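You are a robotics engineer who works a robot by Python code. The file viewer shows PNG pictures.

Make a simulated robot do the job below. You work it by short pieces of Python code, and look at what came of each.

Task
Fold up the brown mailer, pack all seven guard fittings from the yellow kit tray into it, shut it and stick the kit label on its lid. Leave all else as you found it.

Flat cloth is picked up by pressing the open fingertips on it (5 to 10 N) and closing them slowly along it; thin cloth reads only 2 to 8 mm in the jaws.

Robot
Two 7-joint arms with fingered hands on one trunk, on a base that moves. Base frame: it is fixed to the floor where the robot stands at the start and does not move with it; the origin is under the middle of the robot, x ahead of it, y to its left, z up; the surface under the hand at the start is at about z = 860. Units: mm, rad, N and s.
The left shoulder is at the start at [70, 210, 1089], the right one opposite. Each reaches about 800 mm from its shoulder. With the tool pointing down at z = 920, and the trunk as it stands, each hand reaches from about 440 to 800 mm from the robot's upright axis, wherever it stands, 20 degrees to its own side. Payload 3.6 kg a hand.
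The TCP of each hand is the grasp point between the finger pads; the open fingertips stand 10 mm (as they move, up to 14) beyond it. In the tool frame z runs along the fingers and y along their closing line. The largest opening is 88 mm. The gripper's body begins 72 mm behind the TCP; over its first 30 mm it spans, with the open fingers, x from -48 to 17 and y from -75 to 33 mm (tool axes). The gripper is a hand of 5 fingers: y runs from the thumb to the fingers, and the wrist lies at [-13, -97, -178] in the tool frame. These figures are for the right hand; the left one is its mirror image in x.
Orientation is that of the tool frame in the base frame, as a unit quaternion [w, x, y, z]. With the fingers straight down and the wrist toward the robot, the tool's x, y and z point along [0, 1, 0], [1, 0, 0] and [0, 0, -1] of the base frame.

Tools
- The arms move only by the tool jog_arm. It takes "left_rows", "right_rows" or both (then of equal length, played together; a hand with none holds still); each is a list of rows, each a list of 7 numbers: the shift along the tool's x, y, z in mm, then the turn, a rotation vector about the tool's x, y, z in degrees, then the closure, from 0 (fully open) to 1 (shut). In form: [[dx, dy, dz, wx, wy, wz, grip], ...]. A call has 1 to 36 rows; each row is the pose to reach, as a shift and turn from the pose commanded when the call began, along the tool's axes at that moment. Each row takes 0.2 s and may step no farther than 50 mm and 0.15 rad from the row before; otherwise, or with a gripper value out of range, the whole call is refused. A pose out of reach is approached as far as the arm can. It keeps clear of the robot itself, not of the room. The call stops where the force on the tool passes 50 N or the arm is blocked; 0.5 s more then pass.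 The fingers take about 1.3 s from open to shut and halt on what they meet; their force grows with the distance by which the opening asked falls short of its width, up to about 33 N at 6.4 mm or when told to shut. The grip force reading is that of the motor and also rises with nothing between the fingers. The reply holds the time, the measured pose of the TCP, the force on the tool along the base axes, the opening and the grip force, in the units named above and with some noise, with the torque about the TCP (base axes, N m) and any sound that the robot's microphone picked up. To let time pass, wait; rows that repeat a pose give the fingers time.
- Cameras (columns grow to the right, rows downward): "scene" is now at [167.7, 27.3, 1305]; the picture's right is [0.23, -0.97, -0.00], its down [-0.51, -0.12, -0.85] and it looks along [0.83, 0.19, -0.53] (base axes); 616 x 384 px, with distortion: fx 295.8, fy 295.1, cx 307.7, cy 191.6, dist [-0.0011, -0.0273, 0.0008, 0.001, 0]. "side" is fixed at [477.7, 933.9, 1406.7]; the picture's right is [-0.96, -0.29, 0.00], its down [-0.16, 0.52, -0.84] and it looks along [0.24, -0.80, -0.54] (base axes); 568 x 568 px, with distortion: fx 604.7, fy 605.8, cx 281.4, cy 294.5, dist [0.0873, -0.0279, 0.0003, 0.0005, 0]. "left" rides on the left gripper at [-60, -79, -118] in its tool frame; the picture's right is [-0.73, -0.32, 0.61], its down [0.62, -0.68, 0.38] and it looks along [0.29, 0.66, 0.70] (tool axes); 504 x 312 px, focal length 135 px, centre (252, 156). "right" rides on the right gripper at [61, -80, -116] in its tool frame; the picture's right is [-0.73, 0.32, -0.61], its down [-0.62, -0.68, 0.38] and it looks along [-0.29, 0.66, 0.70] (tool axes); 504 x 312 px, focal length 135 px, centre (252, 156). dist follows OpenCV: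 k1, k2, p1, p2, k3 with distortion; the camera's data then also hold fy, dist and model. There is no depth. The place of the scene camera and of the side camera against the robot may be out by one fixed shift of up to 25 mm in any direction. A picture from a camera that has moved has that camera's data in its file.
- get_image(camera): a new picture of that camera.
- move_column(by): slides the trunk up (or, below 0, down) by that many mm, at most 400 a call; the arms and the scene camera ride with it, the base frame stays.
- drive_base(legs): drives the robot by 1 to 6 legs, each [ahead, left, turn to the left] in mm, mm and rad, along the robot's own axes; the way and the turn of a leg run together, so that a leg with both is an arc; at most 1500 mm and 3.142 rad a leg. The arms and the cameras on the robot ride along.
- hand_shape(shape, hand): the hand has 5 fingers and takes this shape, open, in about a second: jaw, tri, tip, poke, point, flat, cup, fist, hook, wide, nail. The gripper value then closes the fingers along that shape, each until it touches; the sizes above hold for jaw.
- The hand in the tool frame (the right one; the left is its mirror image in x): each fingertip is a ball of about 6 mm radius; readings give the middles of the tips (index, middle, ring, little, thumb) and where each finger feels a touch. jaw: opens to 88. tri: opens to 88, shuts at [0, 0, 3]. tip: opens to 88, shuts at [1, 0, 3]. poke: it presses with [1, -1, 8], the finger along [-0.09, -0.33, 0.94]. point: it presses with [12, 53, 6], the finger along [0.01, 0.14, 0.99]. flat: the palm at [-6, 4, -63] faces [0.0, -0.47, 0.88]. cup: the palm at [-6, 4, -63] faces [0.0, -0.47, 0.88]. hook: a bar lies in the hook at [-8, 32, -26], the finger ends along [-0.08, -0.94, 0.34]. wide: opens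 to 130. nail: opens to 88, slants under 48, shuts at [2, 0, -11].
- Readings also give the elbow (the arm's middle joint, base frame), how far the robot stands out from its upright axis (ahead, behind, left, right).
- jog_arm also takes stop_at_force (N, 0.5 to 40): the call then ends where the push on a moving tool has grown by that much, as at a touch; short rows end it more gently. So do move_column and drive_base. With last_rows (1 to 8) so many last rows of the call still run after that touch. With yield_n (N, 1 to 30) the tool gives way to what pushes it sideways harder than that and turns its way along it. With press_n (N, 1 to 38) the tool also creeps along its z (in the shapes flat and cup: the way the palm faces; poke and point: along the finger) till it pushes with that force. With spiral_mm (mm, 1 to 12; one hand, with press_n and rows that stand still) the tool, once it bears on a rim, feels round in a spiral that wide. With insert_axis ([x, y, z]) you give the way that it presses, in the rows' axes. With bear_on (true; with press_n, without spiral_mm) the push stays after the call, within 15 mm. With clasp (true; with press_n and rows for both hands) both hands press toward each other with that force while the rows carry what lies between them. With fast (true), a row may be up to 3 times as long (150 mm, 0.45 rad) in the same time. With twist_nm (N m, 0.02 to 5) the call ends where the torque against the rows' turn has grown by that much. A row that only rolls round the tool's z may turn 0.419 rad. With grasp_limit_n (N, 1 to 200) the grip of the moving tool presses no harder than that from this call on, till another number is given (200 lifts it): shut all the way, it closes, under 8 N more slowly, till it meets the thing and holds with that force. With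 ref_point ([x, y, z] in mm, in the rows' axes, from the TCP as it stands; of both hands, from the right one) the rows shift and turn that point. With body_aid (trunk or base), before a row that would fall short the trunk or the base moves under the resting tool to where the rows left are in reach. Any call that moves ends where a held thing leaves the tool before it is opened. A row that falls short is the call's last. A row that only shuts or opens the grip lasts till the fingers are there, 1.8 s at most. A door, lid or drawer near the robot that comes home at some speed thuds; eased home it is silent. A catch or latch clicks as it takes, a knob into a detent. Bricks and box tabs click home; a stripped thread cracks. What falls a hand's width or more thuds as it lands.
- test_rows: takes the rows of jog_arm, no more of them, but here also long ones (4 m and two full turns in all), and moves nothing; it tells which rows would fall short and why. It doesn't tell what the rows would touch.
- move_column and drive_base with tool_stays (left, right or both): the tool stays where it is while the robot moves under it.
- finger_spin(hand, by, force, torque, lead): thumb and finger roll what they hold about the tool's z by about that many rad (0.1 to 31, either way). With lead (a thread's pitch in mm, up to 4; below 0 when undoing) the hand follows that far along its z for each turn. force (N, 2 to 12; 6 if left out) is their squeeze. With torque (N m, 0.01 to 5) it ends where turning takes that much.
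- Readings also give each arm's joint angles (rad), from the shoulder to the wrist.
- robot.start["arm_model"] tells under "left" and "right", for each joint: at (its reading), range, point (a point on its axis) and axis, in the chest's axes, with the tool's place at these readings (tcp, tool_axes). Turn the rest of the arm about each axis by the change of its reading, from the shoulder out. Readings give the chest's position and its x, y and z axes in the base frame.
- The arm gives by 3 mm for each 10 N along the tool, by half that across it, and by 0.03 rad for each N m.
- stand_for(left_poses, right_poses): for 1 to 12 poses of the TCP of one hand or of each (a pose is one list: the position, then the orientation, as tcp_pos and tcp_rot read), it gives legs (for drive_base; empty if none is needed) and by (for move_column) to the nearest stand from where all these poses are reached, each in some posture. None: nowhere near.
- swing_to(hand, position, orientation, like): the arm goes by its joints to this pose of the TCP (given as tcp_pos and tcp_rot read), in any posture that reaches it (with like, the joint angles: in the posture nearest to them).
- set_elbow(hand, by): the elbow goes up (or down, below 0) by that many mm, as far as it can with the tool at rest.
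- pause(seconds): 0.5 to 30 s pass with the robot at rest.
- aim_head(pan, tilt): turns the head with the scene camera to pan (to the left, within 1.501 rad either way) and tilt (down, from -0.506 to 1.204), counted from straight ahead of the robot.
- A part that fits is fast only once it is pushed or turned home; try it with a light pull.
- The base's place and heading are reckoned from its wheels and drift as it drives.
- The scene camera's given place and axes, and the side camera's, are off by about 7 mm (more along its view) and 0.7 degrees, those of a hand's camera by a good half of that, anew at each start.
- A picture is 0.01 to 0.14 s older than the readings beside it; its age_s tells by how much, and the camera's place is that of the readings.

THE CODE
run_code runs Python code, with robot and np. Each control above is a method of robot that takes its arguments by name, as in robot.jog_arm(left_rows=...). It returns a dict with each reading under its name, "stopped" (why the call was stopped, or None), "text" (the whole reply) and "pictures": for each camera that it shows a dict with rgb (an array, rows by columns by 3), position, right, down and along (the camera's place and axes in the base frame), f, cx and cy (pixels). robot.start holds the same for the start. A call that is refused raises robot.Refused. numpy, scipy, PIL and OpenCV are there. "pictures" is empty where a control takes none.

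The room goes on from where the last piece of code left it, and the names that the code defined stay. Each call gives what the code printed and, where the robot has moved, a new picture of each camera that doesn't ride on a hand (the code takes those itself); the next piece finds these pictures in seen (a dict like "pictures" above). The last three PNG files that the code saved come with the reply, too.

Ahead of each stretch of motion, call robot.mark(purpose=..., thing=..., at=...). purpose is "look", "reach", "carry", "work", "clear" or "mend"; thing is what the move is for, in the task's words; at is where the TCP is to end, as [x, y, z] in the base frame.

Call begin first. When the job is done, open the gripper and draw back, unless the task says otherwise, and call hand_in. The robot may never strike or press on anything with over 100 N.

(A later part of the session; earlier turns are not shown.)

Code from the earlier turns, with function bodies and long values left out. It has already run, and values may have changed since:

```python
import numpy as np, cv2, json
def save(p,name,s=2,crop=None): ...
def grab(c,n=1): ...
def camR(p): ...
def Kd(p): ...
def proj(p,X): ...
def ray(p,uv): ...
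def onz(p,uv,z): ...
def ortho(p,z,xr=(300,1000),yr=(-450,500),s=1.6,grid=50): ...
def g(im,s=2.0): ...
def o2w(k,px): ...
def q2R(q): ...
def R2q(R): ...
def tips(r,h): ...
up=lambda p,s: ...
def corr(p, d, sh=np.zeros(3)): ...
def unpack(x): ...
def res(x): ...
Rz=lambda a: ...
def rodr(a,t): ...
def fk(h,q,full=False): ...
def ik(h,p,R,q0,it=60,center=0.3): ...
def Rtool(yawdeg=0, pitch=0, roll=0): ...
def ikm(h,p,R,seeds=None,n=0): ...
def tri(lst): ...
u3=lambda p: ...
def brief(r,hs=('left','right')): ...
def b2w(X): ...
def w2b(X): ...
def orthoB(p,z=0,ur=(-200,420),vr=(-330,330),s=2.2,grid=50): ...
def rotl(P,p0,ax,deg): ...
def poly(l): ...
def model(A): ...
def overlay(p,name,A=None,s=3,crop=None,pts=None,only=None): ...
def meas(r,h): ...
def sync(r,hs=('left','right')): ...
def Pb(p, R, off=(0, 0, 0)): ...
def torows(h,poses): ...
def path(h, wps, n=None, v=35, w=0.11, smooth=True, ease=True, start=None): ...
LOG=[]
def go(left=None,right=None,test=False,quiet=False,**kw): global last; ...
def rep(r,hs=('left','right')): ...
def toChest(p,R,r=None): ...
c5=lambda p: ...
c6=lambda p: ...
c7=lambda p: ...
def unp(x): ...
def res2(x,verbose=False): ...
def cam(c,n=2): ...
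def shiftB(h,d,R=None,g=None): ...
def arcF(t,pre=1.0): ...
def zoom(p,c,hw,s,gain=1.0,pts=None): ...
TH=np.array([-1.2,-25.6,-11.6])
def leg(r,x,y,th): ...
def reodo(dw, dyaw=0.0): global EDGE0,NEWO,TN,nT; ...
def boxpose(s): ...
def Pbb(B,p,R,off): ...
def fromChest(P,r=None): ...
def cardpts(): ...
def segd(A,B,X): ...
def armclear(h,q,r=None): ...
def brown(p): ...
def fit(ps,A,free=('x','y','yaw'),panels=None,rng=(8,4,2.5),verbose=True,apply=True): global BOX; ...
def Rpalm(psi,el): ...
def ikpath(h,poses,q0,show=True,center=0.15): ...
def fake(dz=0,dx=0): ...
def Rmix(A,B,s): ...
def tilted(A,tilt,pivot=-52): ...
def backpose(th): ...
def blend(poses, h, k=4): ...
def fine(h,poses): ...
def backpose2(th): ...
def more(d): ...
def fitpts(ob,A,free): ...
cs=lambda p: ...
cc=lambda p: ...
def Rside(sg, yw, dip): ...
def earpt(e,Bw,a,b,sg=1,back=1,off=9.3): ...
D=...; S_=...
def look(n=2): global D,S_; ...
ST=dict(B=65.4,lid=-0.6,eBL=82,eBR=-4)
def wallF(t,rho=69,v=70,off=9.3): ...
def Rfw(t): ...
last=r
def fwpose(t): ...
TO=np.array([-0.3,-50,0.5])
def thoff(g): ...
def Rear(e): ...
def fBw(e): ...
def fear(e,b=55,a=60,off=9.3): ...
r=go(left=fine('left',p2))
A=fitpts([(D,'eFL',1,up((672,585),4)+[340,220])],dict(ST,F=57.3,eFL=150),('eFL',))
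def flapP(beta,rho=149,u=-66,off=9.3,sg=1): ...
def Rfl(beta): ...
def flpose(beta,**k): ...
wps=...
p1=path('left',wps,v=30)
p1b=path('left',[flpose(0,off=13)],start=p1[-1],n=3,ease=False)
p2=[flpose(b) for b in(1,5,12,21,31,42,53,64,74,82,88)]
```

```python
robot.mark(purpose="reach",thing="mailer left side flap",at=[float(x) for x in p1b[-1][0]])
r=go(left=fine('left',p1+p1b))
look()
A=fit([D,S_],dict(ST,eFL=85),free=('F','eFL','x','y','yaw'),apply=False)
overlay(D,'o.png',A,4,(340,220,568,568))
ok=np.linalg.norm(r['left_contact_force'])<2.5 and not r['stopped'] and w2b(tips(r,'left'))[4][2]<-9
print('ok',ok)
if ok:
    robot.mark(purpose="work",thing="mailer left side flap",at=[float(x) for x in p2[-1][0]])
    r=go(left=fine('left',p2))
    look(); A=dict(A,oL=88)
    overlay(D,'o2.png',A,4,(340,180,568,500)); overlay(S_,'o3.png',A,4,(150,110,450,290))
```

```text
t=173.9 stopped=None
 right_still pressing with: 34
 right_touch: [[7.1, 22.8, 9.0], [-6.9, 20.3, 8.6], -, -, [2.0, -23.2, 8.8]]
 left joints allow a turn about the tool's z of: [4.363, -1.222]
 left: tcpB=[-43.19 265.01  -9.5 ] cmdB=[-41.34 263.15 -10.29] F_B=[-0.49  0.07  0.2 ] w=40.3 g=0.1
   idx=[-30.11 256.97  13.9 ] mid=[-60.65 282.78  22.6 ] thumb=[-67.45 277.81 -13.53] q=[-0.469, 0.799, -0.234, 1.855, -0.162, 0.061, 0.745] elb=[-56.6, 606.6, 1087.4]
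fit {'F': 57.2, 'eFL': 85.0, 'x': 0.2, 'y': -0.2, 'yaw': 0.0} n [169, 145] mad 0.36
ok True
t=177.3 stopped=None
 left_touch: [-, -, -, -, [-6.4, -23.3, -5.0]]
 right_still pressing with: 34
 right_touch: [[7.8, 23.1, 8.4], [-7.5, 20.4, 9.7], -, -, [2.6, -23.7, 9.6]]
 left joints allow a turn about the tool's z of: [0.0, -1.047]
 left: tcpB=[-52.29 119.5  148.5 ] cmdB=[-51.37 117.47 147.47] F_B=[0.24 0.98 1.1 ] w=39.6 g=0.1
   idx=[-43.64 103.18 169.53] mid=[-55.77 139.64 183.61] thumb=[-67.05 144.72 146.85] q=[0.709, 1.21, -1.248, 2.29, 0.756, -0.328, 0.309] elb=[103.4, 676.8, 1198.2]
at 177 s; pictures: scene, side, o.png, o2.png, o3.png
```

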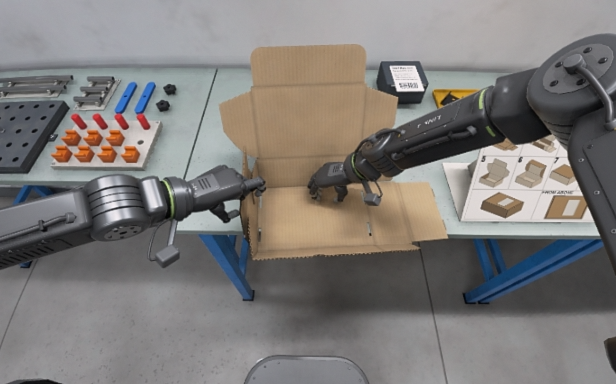

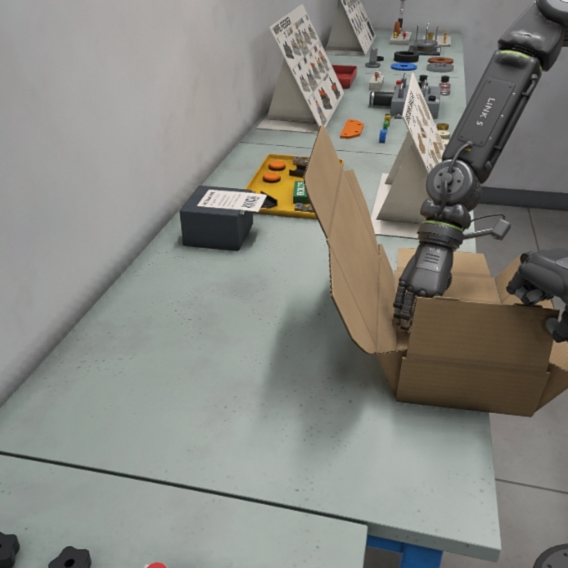

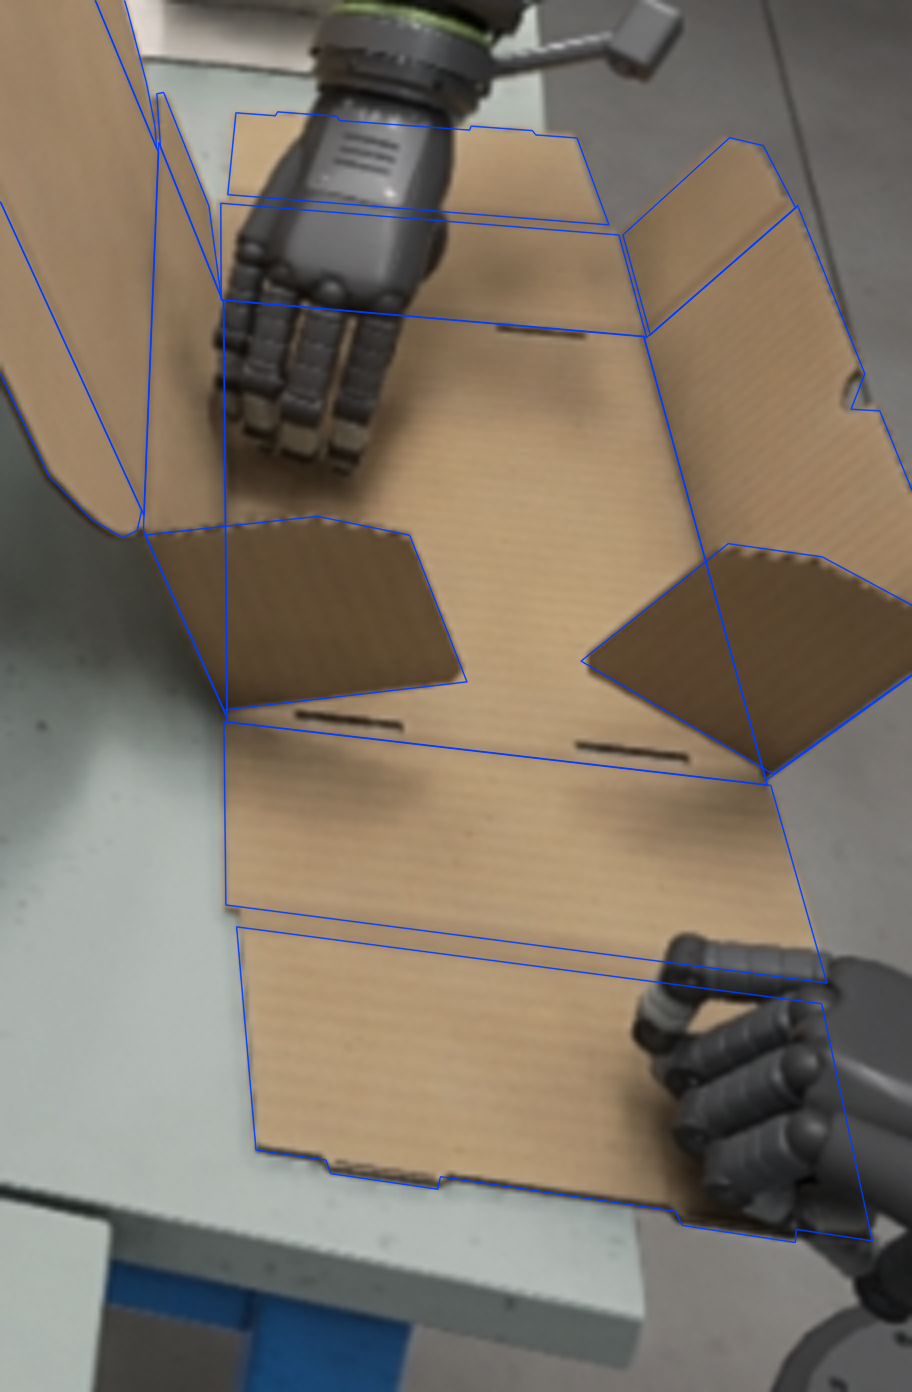

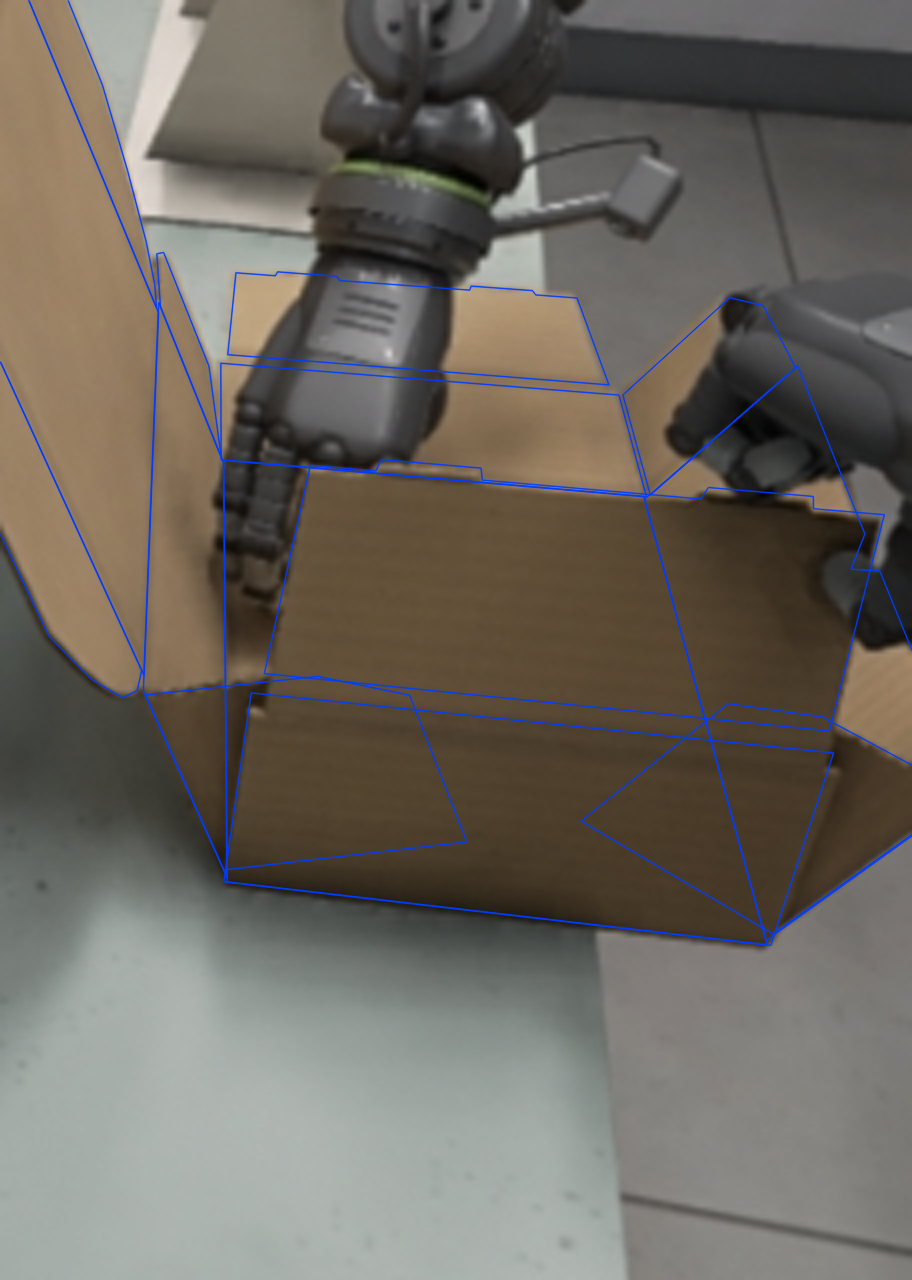

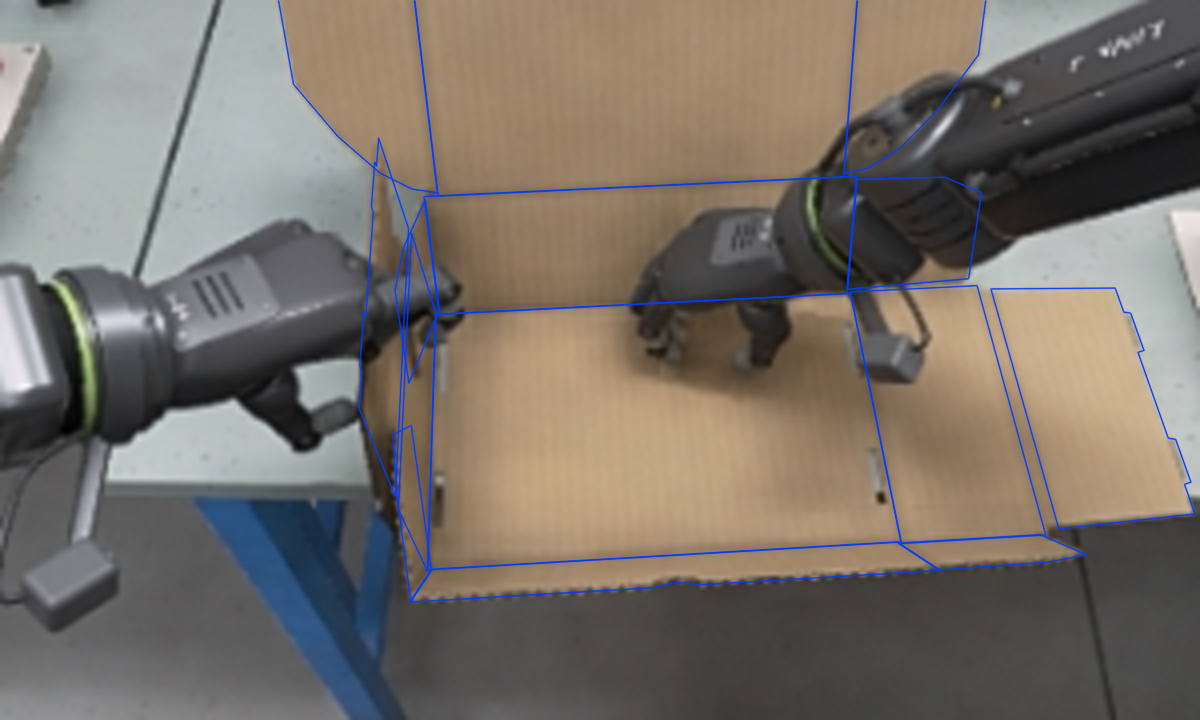

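```python
ST.update(F=57.2,eFL=85)
def tp(u,v,z,yw,pt,g=0.56): return (*Pb([u,v,z],Rtool(yw,pt),TH),g)
p1=path('left',[tp(-64,122,146,-66,22),tp(-63,103,139,-70,18),tp(-62,86,127,-73,14),tp(-62,76,116,-75,11)],v=14)
print(len(p1)); go(left=p1,test=True)
robot.mark(purpose="work",thing="mailer left side flap",at=[float(x) for x in p1[-1][0]])
r=go(left=p1)
look()
A=fit([D,S_],dict(ST,oL=95,iL=55),free=('F','B','oL','iL'),apply=False)
overlay(D,'o2.png',A,4,(340,180,568,500)); overlay(S_,'o3.png',None,5,(170,130,380,290))
```

```text
8
every row is in reach
left fingertips at the last pose, as now bent (base frame): [[380.0, 222.0, 989.0], [375.0, 255.0, 1012.0], [386.0, 265.0, 1017.0], [394.0, 271.0, 1023.0], [360.0, 269.0, 979.0]]
t=179.5 stopped=None
 left_touch: [-, -, -, -, [-5.9, -21.9, -6.2]]
 right_still pressing with: 34
 right_touch: [[8.4, 23.0, 8.0], [-7.0, 20.2, 9.5], -, -, [3.1, -23.0, 9.1]]
 left joints allow a turn about the tool's z of: [3.491, -1.047]
 left: tcpB=[-52.91  50.77 110.4 ] cmdB=[-53.76  49.9  109.5 ] F_B=[-1.17  0.98  3.1 ] w=39.3 g=0.1
   idx=[-47.33  28.43 126.32] mid=[-49.02  62.36 149.15] thumb=[-60.51  76.77 117.33] q=[1.03, 0.881, -1.515, 2.107, 1.061, -0.604, 0.042] elb=[205.9, 623.9, 1180.7]
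fit {'F': 60.0, 'B': 64.3, 'oL': 96.0, 'iL': 43.7} n [128, 122] mad 0.41
at 179 s; pictures: scene, side, o2.png, o3.png
```

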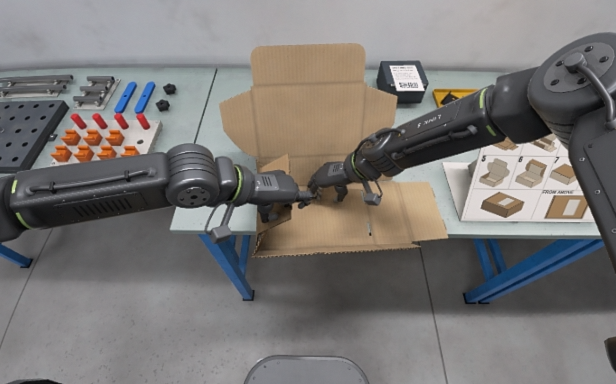

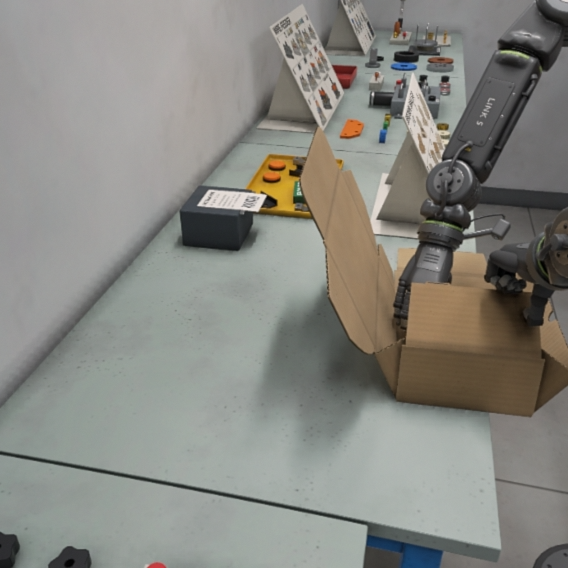

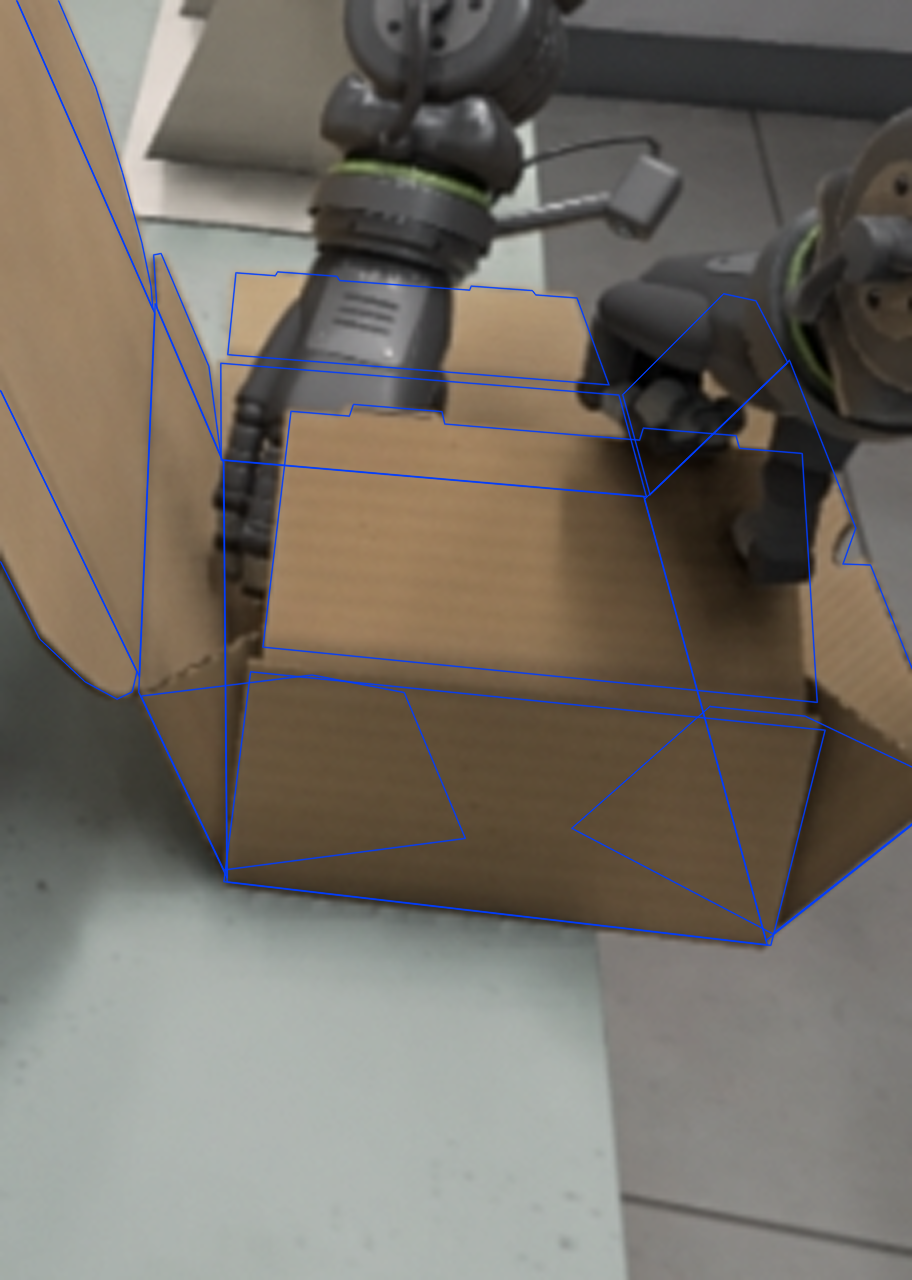

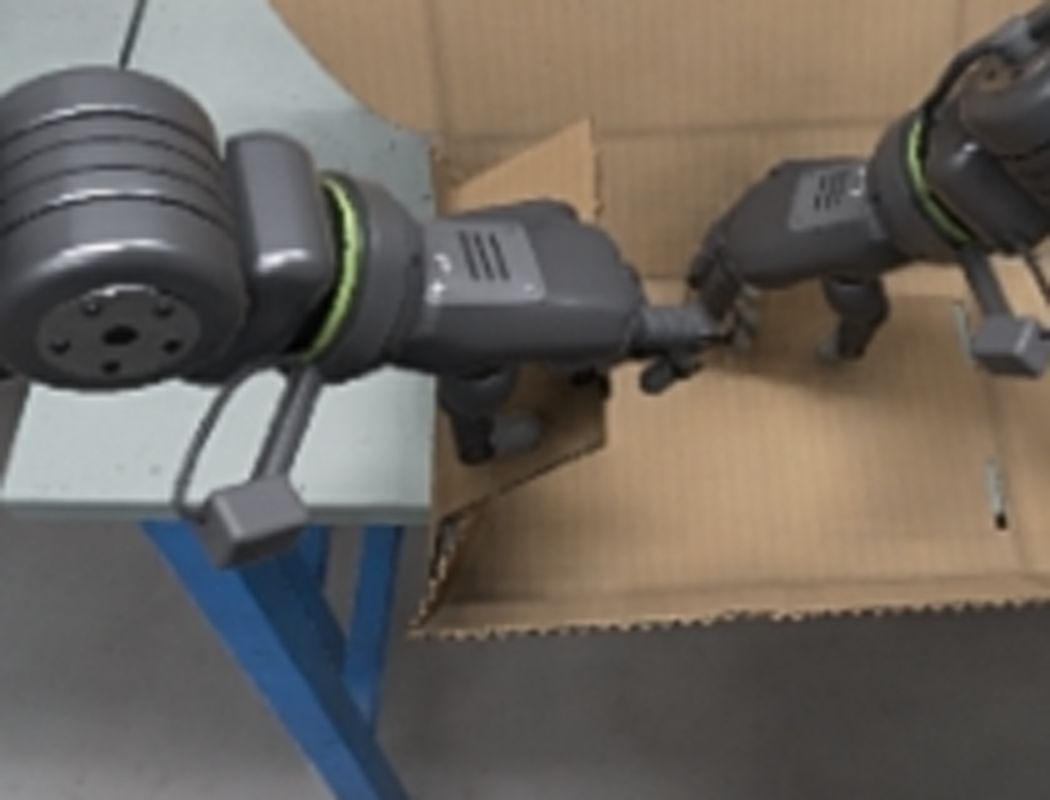

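```python
L=cam('left',2); Rr=cam('right',2)
def gam(p,g=1.5):
    q=dict(p); q['rgb']=np.clip(255*(p['rgb']/255.)**(1/g),0,255).astype(np.uint8); return q
save(gam(L),'l.png',3); save(gam(Rr),'r.png',3)
save(gam(D),'s.png',7,(360,300,568,430))
```

```text
at 179 s; pictures: l.png, r.png, s.png
```

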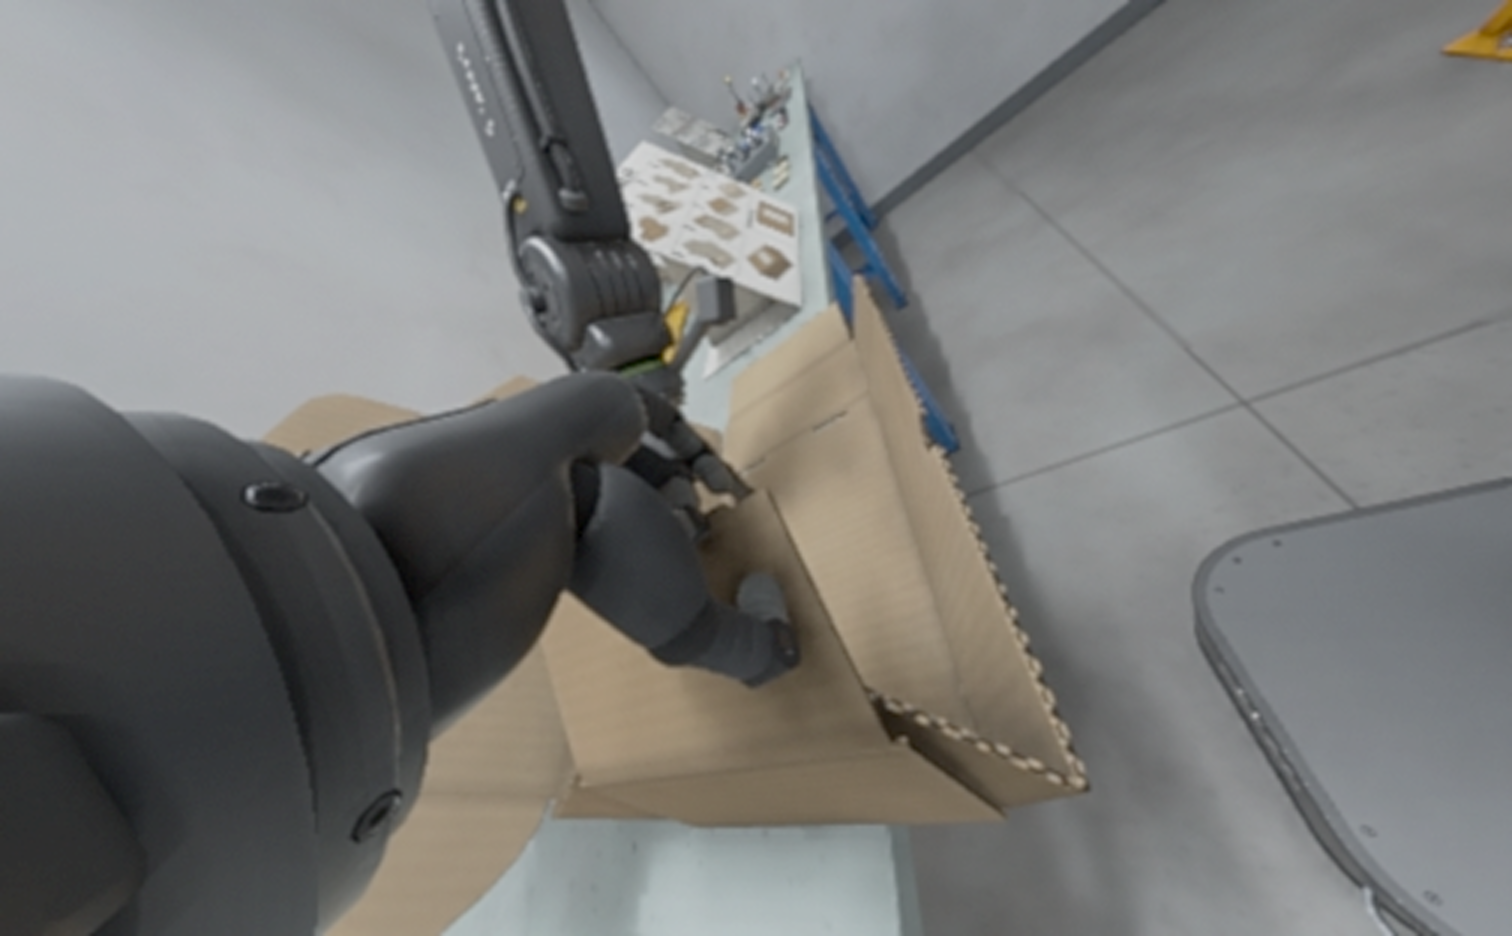

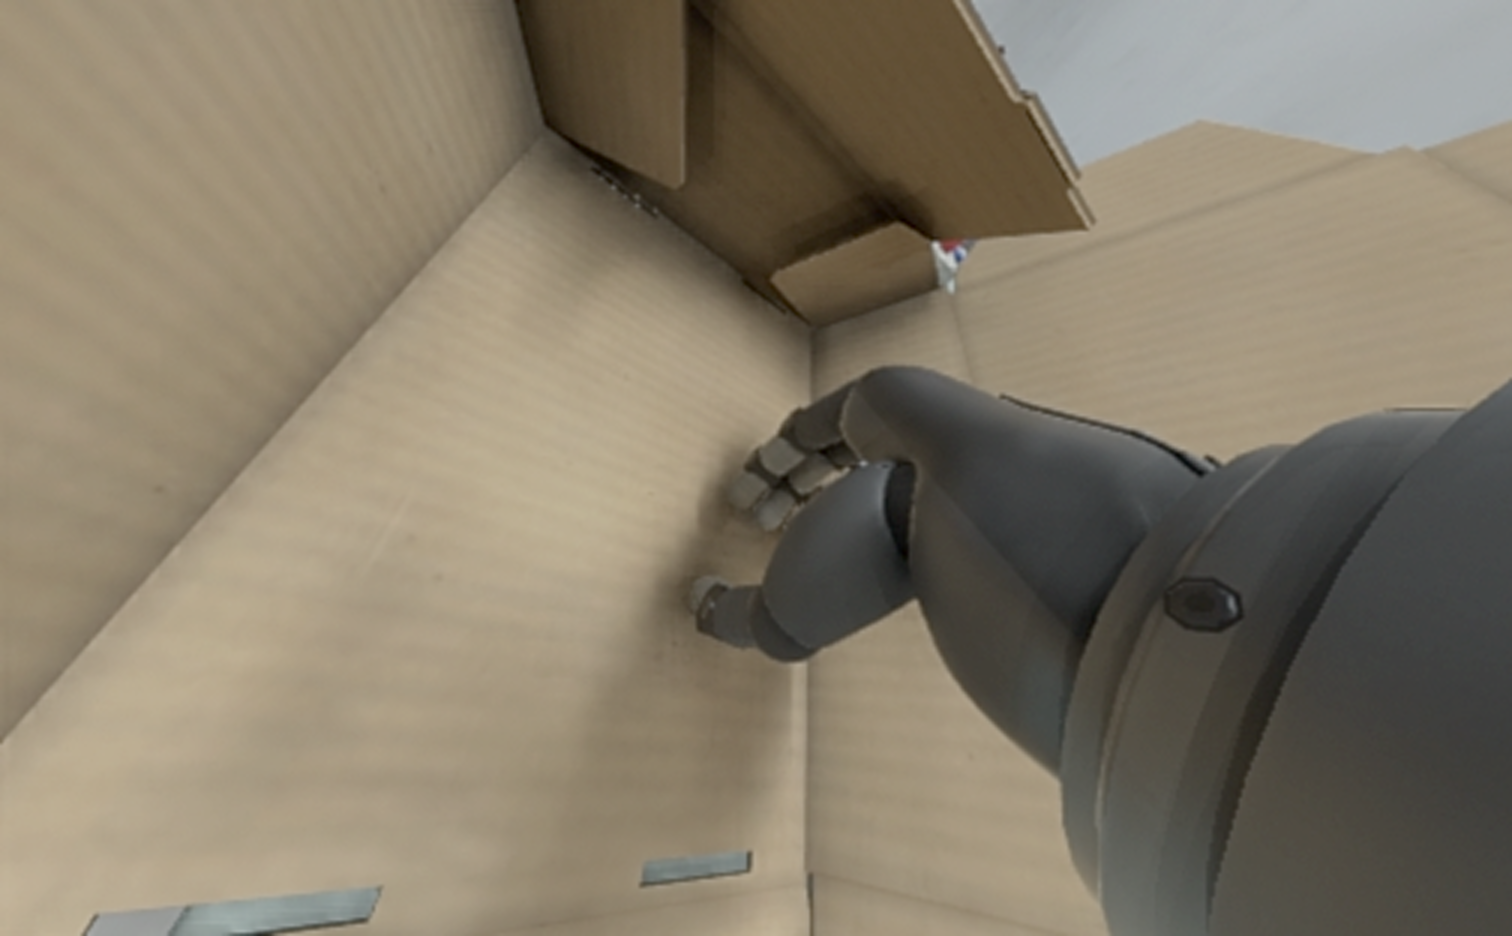

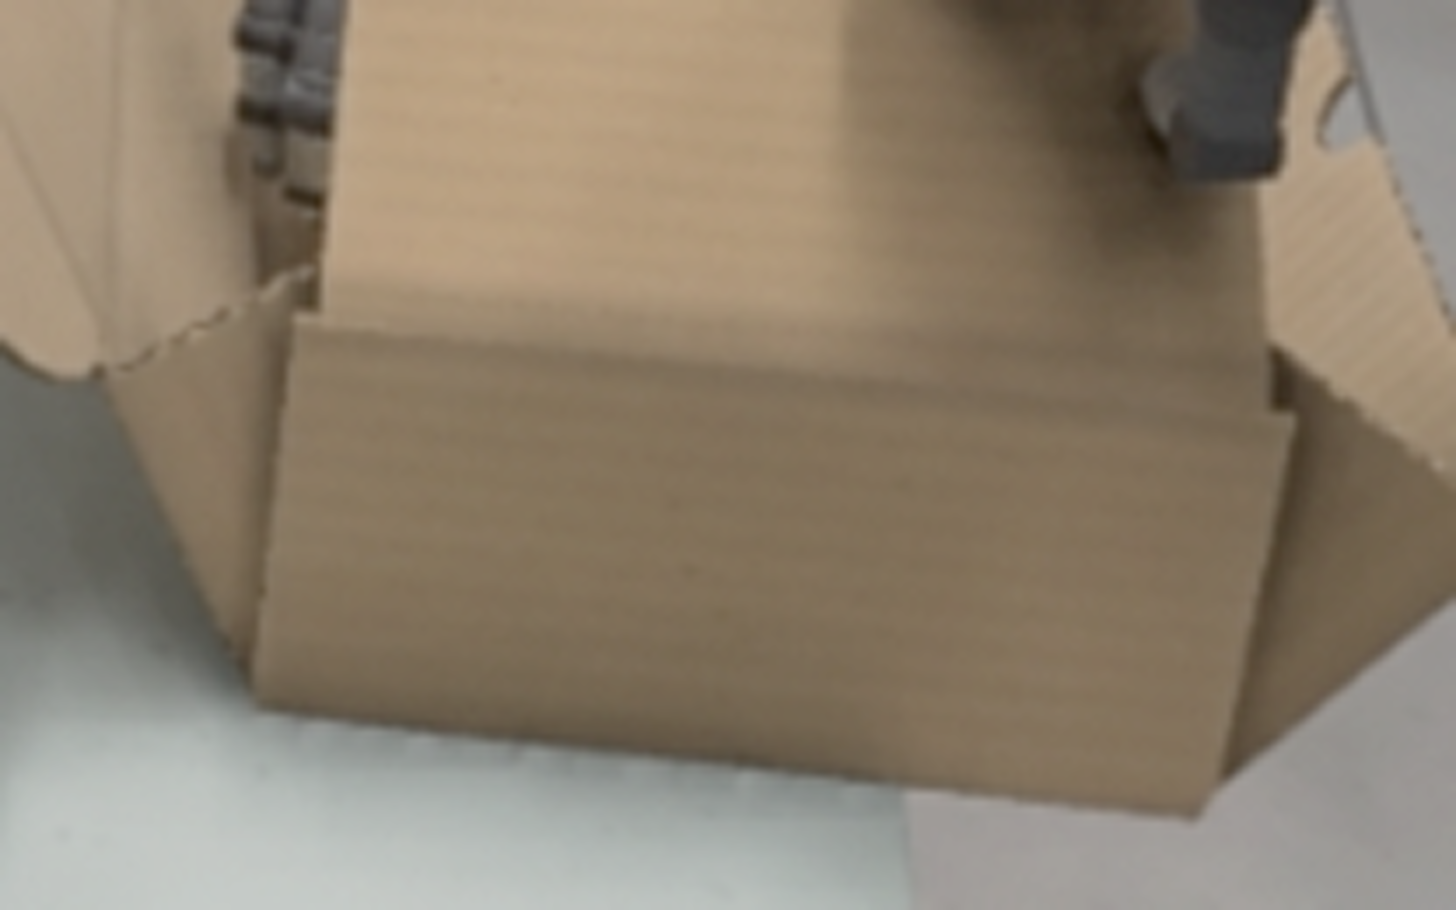

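```python
A=fitpts([(Rr,'eBL',1,up((772,278),3)),(Rr,'eBL',2,up((895,222),3)),(Rr,'eFL',1,up((680,188),3))],A,('eBL','eFL'))
p1=path('left',[tp(-62,68,106,-76,6),tp(-62,63,96,-77,2)],v=8,ease=False)
print(len(p1))
robot.mark(purpose="work",thing="mailer left inner wall",at=[float(x) for x in p1[-1][0]])
r=go(left=p1)
look()
A=fit([D,S_],dict(A,iL=70),free=('F','B','oL','iL'),apply=False)
L=cam('left',2); Rr=cam('right',2)
overlay(gam(D),'o2.png',A,4,(340,180,568,500)); overlay(gam(Rr),'r.png',A,4,(100,0,420,180),only=('eBL','eFL','iL','oL'));save(gam(L),'l.png',3)
```

```text
{'eBL': 121.1, 'eFL': 119.2} 0.84
4
t=180.7 stopped=None
 left_touch: [-, -, -, -, [2.6, -20.9, -4.8]]
 right_still pressing with: 34
 right_touch: [[7.2, 22.4, 8.6], [-6.8, 19.6, 9.3], -, -, [2.7, -23.7, 8.6]]
 left joints allow a turn about the tool's z of: [3.142, -0.873]
 left: tcpB=[-54.37  38.65  88.3 ] cmdB=[-54.98  37.95  85.3 ] F_B=[0.45 0.34 6.4 ] w=39.0 g=0.1
   idx=[-49.18  14.04 100.58] mid=[-48.85  44.27 128.16] thumb=[-60.74  63.6   99.22] q=[1.068, 0.756, -1.552, 2.032, 1.061, -0.766, 0.059] elb=[231.1, 597.8, 1176.5]
fit {'F': 64.4, 'B': 65.0, 'oL': 95.1, 'iL': 64.0} n [133, 115] mad 0.43
at 181 s; pictures: scene, side, o2.png, r.png, l.png
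```

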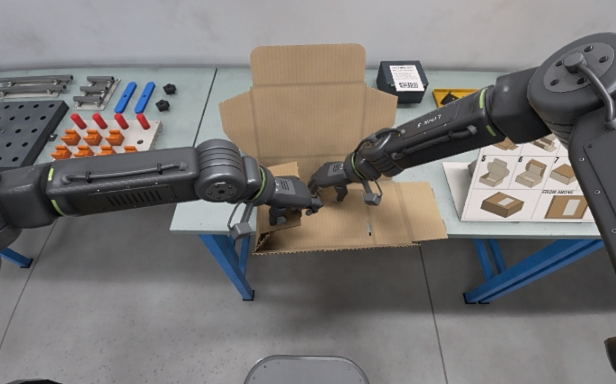

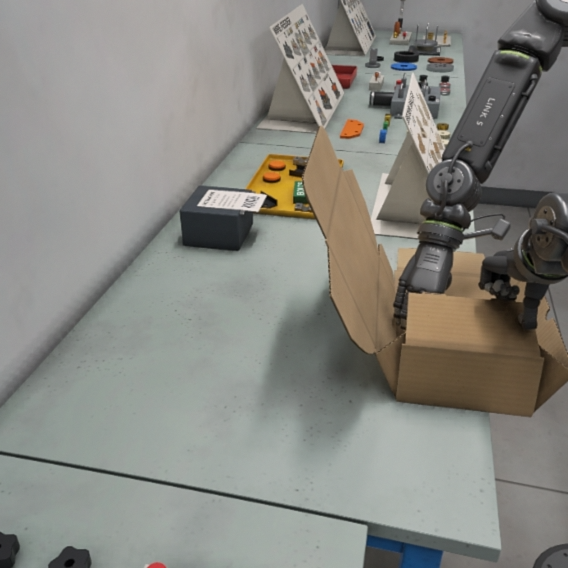

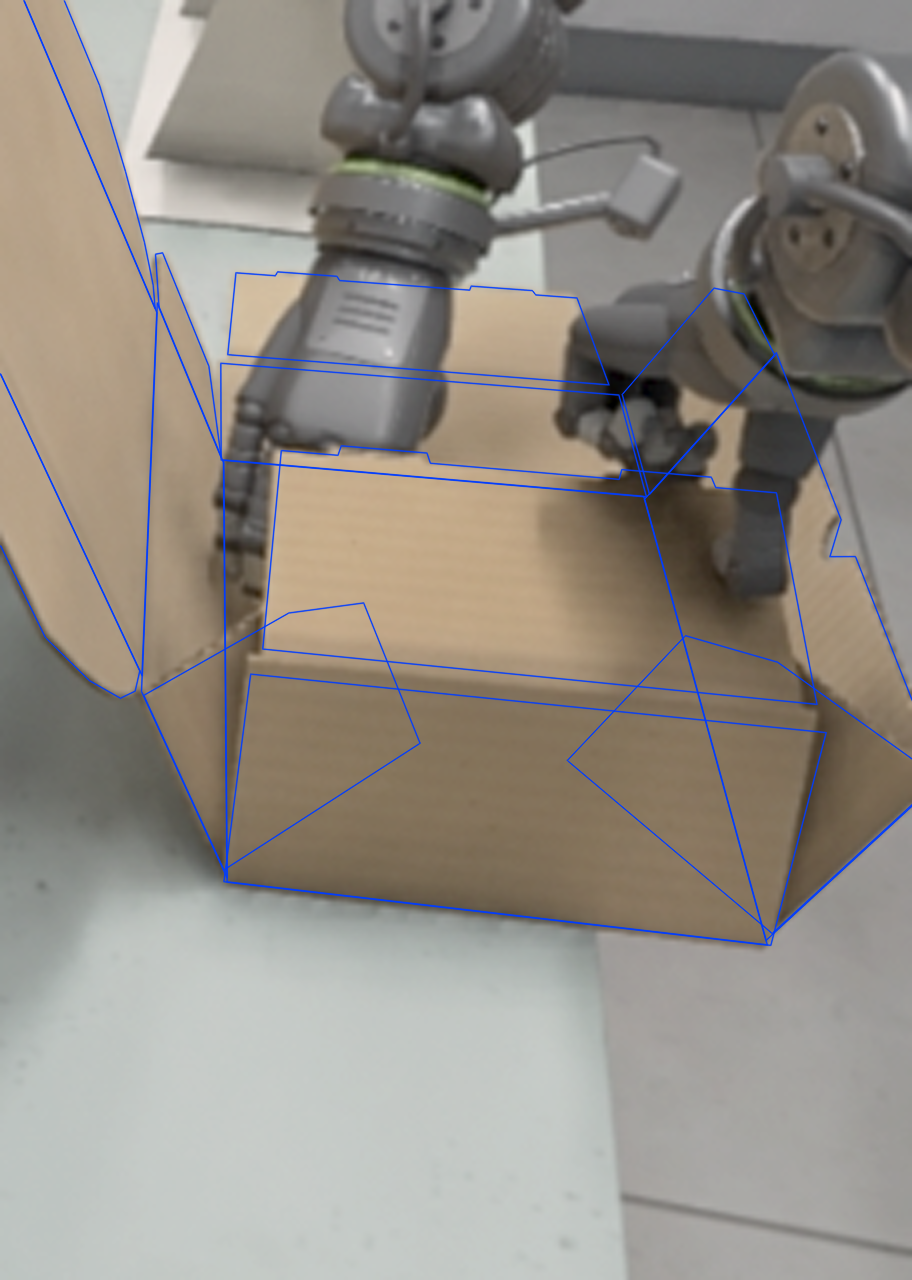

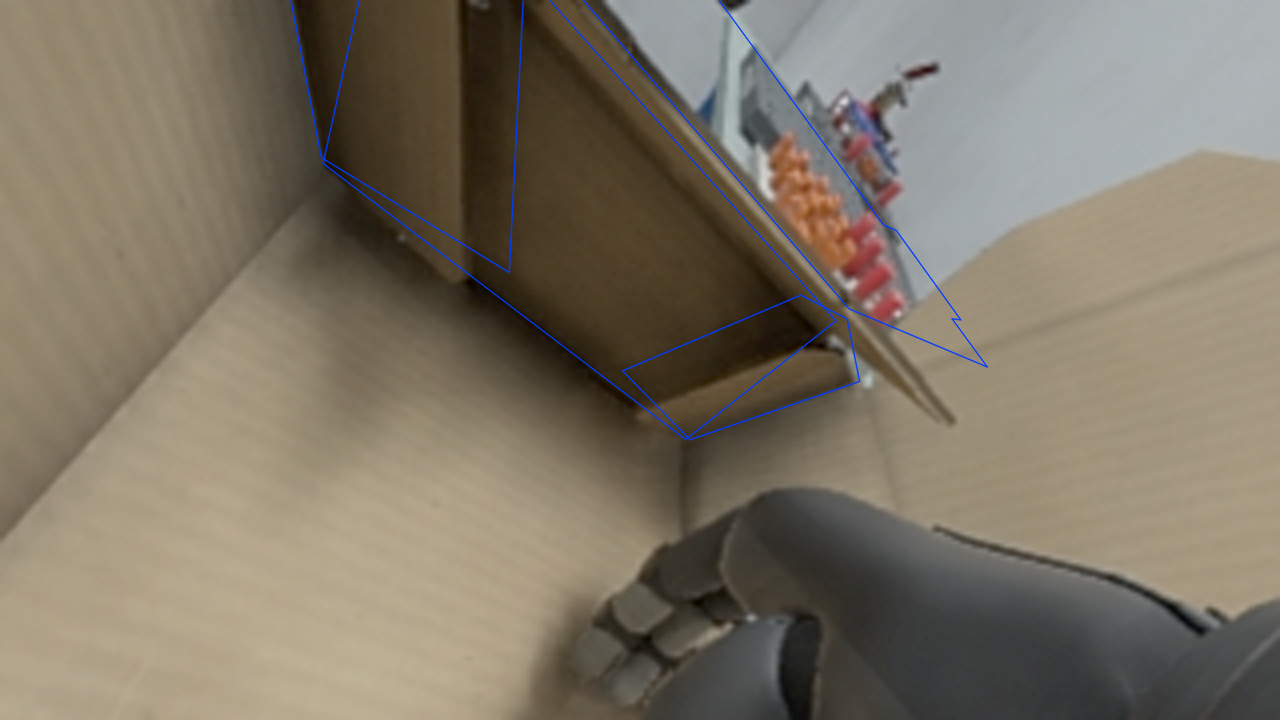

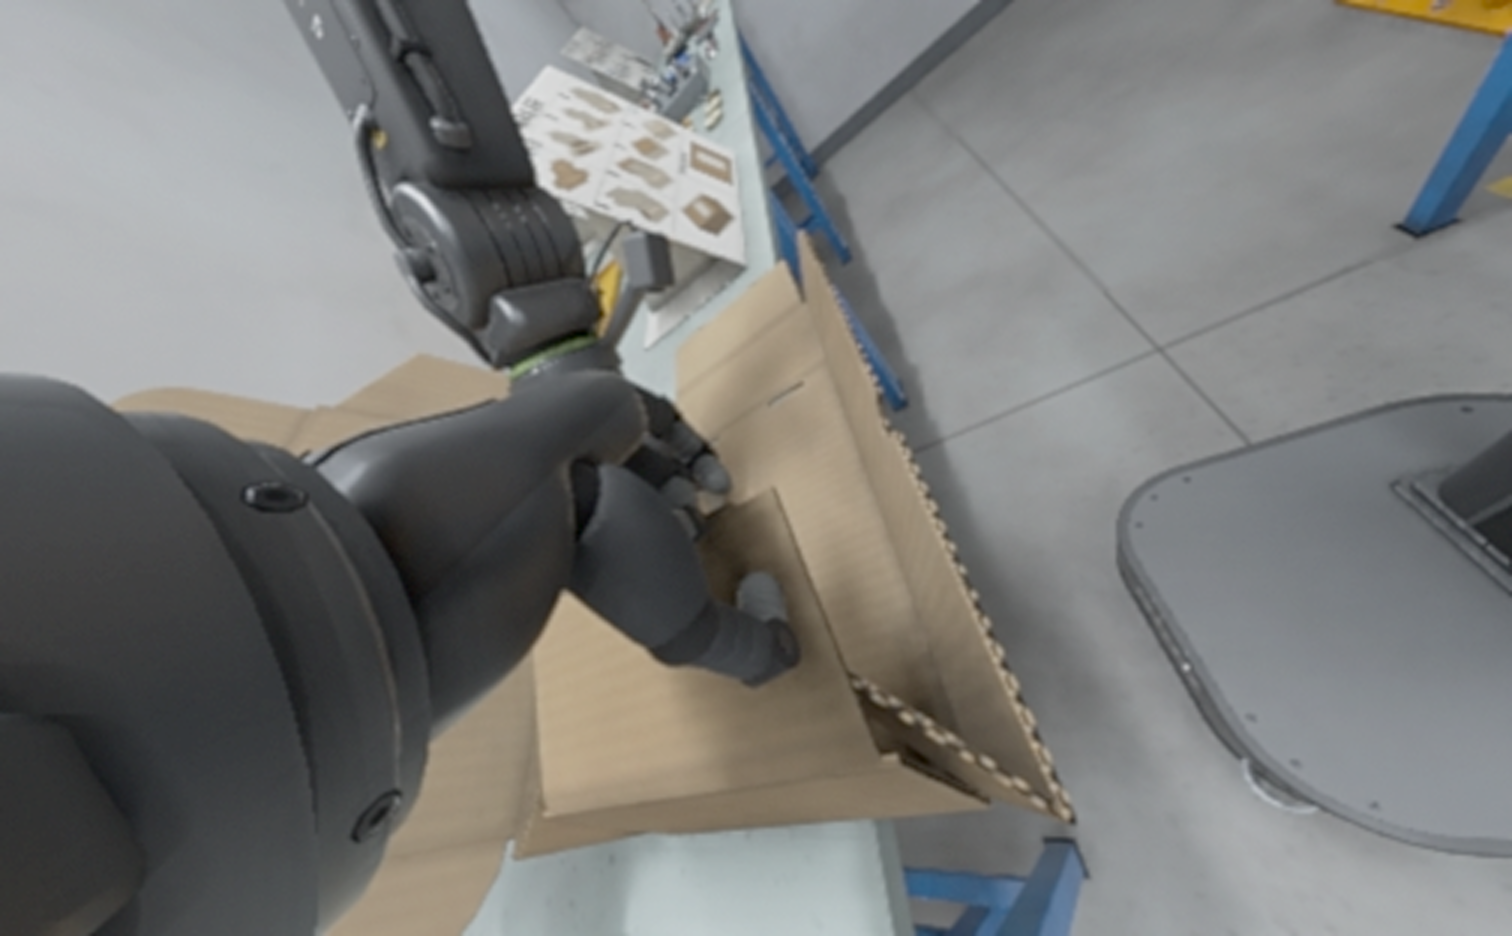

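```python
MJ=np.array([9,50,3.]) # left jaw open middle tip
for yw in(0,-15,-30,-45):
  for pt in(-15,-25,-35):
    for v0 in (40,):
        R=Rtool(yw,pt); p,Rw=Pb([-20,v0,9],R,MJ)
        q,e,m,Pj=ik('left',*toChest(p,Rw),last['left_joint angles'])
        print(yw,pt,'thumb',w2b(p+Rw@TO).round(),q,round(e,1),round(m,2),'elb',w2b(fromChest(Pj[3])).round(),'wr',w2b(fromChest(Pj[5])).round())
print(w2b(fromChest(fk('left',last['left_joint angles'],True)[2][1])),w2b(fromChest(fk('right',last['right_joint angles'],True)[2][1])))
for x in LOG:
    for h in('left','right'):
        if x[h+'_shape']=='flat': fl=(h,x[h+'_fingertips'],x[h+'_touch'] if h+'_touch' in x else None,x[h+'_contact_force']); print(fl)
```

```text
0 -15 thumb [-116.   31.   37.] [ 1.44  0.29 -2.15  1.92  0.8  -1.19  2.02] 0.0 0.22 elb [-74. 289. 376.] wr [-115.   44.  222.]
0 -25 thumb [-110.   31.   54.] [ 1.45  0.32 -2.09  1.83  1.06 -1.11  1.8 ] 0.0 0.31 elb [-74. 297. 382.] wr [-77.  44. 235.]
0 -35 thumb [-100.   31.   68.] [ 1.46  0.32 -2.06  1.7   1.34 -1.07  1.56] 0.0 0.34 elb [-73. 296. 385.] wr [-37.  44. 241.]
-15 -15 thumb [-115.   56.   37.] [ 1.33  0.43 -2.04  1.96  0.71 -1.16  1.67] 0.0 0.25 elb [-88. 330. 351.] wr [-111.   68.  222.]
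-15 -25 thumb [-109.   54.   54.] [ 1.41  0.39 -2.04  1.85  1.02 -1.09  1.5 ] 0.0 0.33 elb [-79. 317. 372.] wr [-74.  58. 235.]
-15 -35 thumb [-100.   52.   68.] [ 1.45  0.33 -2.05  1.7   1.34 -1.07  1.29] 0.0 0.34 elb [-74. 300. 384.] wr [-35.  48. 241.]
-30 -15 thumb [-108.   80.   37.] [ 1.22  0.55 -1.89  1.97  0.69 -1.11  1.26] 0.0 0.31 elb [-108.  364.  327.] wr [-101.   91.  222.]
-30 -25 thumb [-102.   77.   54.] [ 1.37  0.45 -1.99  1.86  1.02 -1.06  1.18] 0.0 0.35 elb [-86. 334. 362.] wr [-67.  72. 235.]
-30 -35 thumb [-94.  72.  68.] [ 1.45  0.35 -2.04  1.7   1.34 -1.07  1.01] 0.0 0.35 elb [-75. 304. 383.] wr [-33.  51. 241.]
-45 -15 thumb [-94. 101.  37.] [ 1.13  0.62 -1.77  1.95  0.76 -1.03  0.85] 0.0 0.38 elb [-124.  385.  313.] wr [-85. 110. 222.]
-45 -25 thumb [-90.  97.  54.] [ 1.33  0.49 -1.93  1.84  1.05 -1.04  0.83] 0.0 0.38 elb [-92. 348. 354.] wr [-58.  83. 235.]
-45 -35 thumb [-83.  90.  68.] [ 1.45  0.36 -2.03  1.7   1.35 -1.06  0.73] 0.0 0.35 elb [-76. 307. 382.] wr [-29.  54. 241.]
[-374.21  249.54  430.62] [-409.27 -169.59  430.71]
('right', [[9.4, 77.9, -16.9], [-8.8, 89.8, -16.3], [-26.7, 81.9, -20.2], [-45.4, 61.3, -27.8], [33.9, 48.1, -40.3]], None, [0.1, 1.2, 0.3])
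('right', [[9.4, 83.6, -23.8], [-8.8, 92.8, -20.7], [-27.5, 84.8, -22.9], [-46.7, 62.7, -29.1], [33.9, 48.1, -40.3]], [[9.9, 81.3, -20.5], [-8.8, 90.3, -17.2], [-26.9, 83.6, -18.6], [-46.1, 61.7, -25.2], None], [1.2, 1.2, 8.2])
('right', [[10.8, 81.4, -23.6], [-9.5, 91.4, -18.6], [-28.1, 83.2, -22.1], [-45.8, 64.6, -30.9], [33.9, 48.1, -40.3]], [[10.4, 81.4, -18.9], [-9.0, 91.1, -15.9], [-27.9, 81.8, -17.8], None, None], [1.5, 1.7, 12.1])
('right', [[10.1, 81.0, -21.7], [-9.1, 89.1, -16.2], [-27.3, 80.8, -18.9], [-45.8, 64.6, -30.9], [33.9, 48.1, -40.3]], [[9.7, 78.7, -17.0], [-9.6, 87.7, -13.0], [-26.9, 79.7, -15.0], None, None], [0.0, -0.4, 9.5])
('right', [[10.1, 81.0, -21.7], [-8.3, 90.9, -16.4], [-26.6, 81.4, -20.3], [-45.8, 64.6, -30.9], [33.9, 48.1, -40.3]], [[10.2, 78.8, -16.1], [-8.0, 89.3, -14.0], [-26.8, 81.5, -15.7], None, None], [-1.0, 1.2, 11.7])
('right', [[9.8, 81.5, -21.6], [-9.6, 89.4, -16.7], [-27.4, 82.2, -20.9], [-45.8, 64.6, -30.9], [33.9, 48.1, -40.3]], [[10.9, 80.4, -16.9], [-9.7, 88.1, -14.2], [-28.5, 80.2, -15.8], None, None], [-2.0, 1.0, 10.0])
('right', [[10.1, 79.4, -20.2], [-8.4, 89.4, -15.7], [-26.8, 82.1, -20.5], [-45.8, 64.6, -30.9], [33.9, 48.1, -40.3]], [[10.2, 79.0, -14.8], [-9.5, 87.9, -12.9], None, None, None], [-2.6, 1.1, 11.7])
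('right', [[10.1, 81.3, -20.8], [-8.4, 89.4, -15.7], [-28.3, 81.8, -19.4], [-45.8, 64.6, -30.9], [33.9, 48.1, -40.3]], [[10.0, 78.9, -15.9], [-8.8, 88.0, -12.9], None, None, None], [-1.6, 1.6, 11.1])
at 181 s; pictures: none, as the robot has not moved
```

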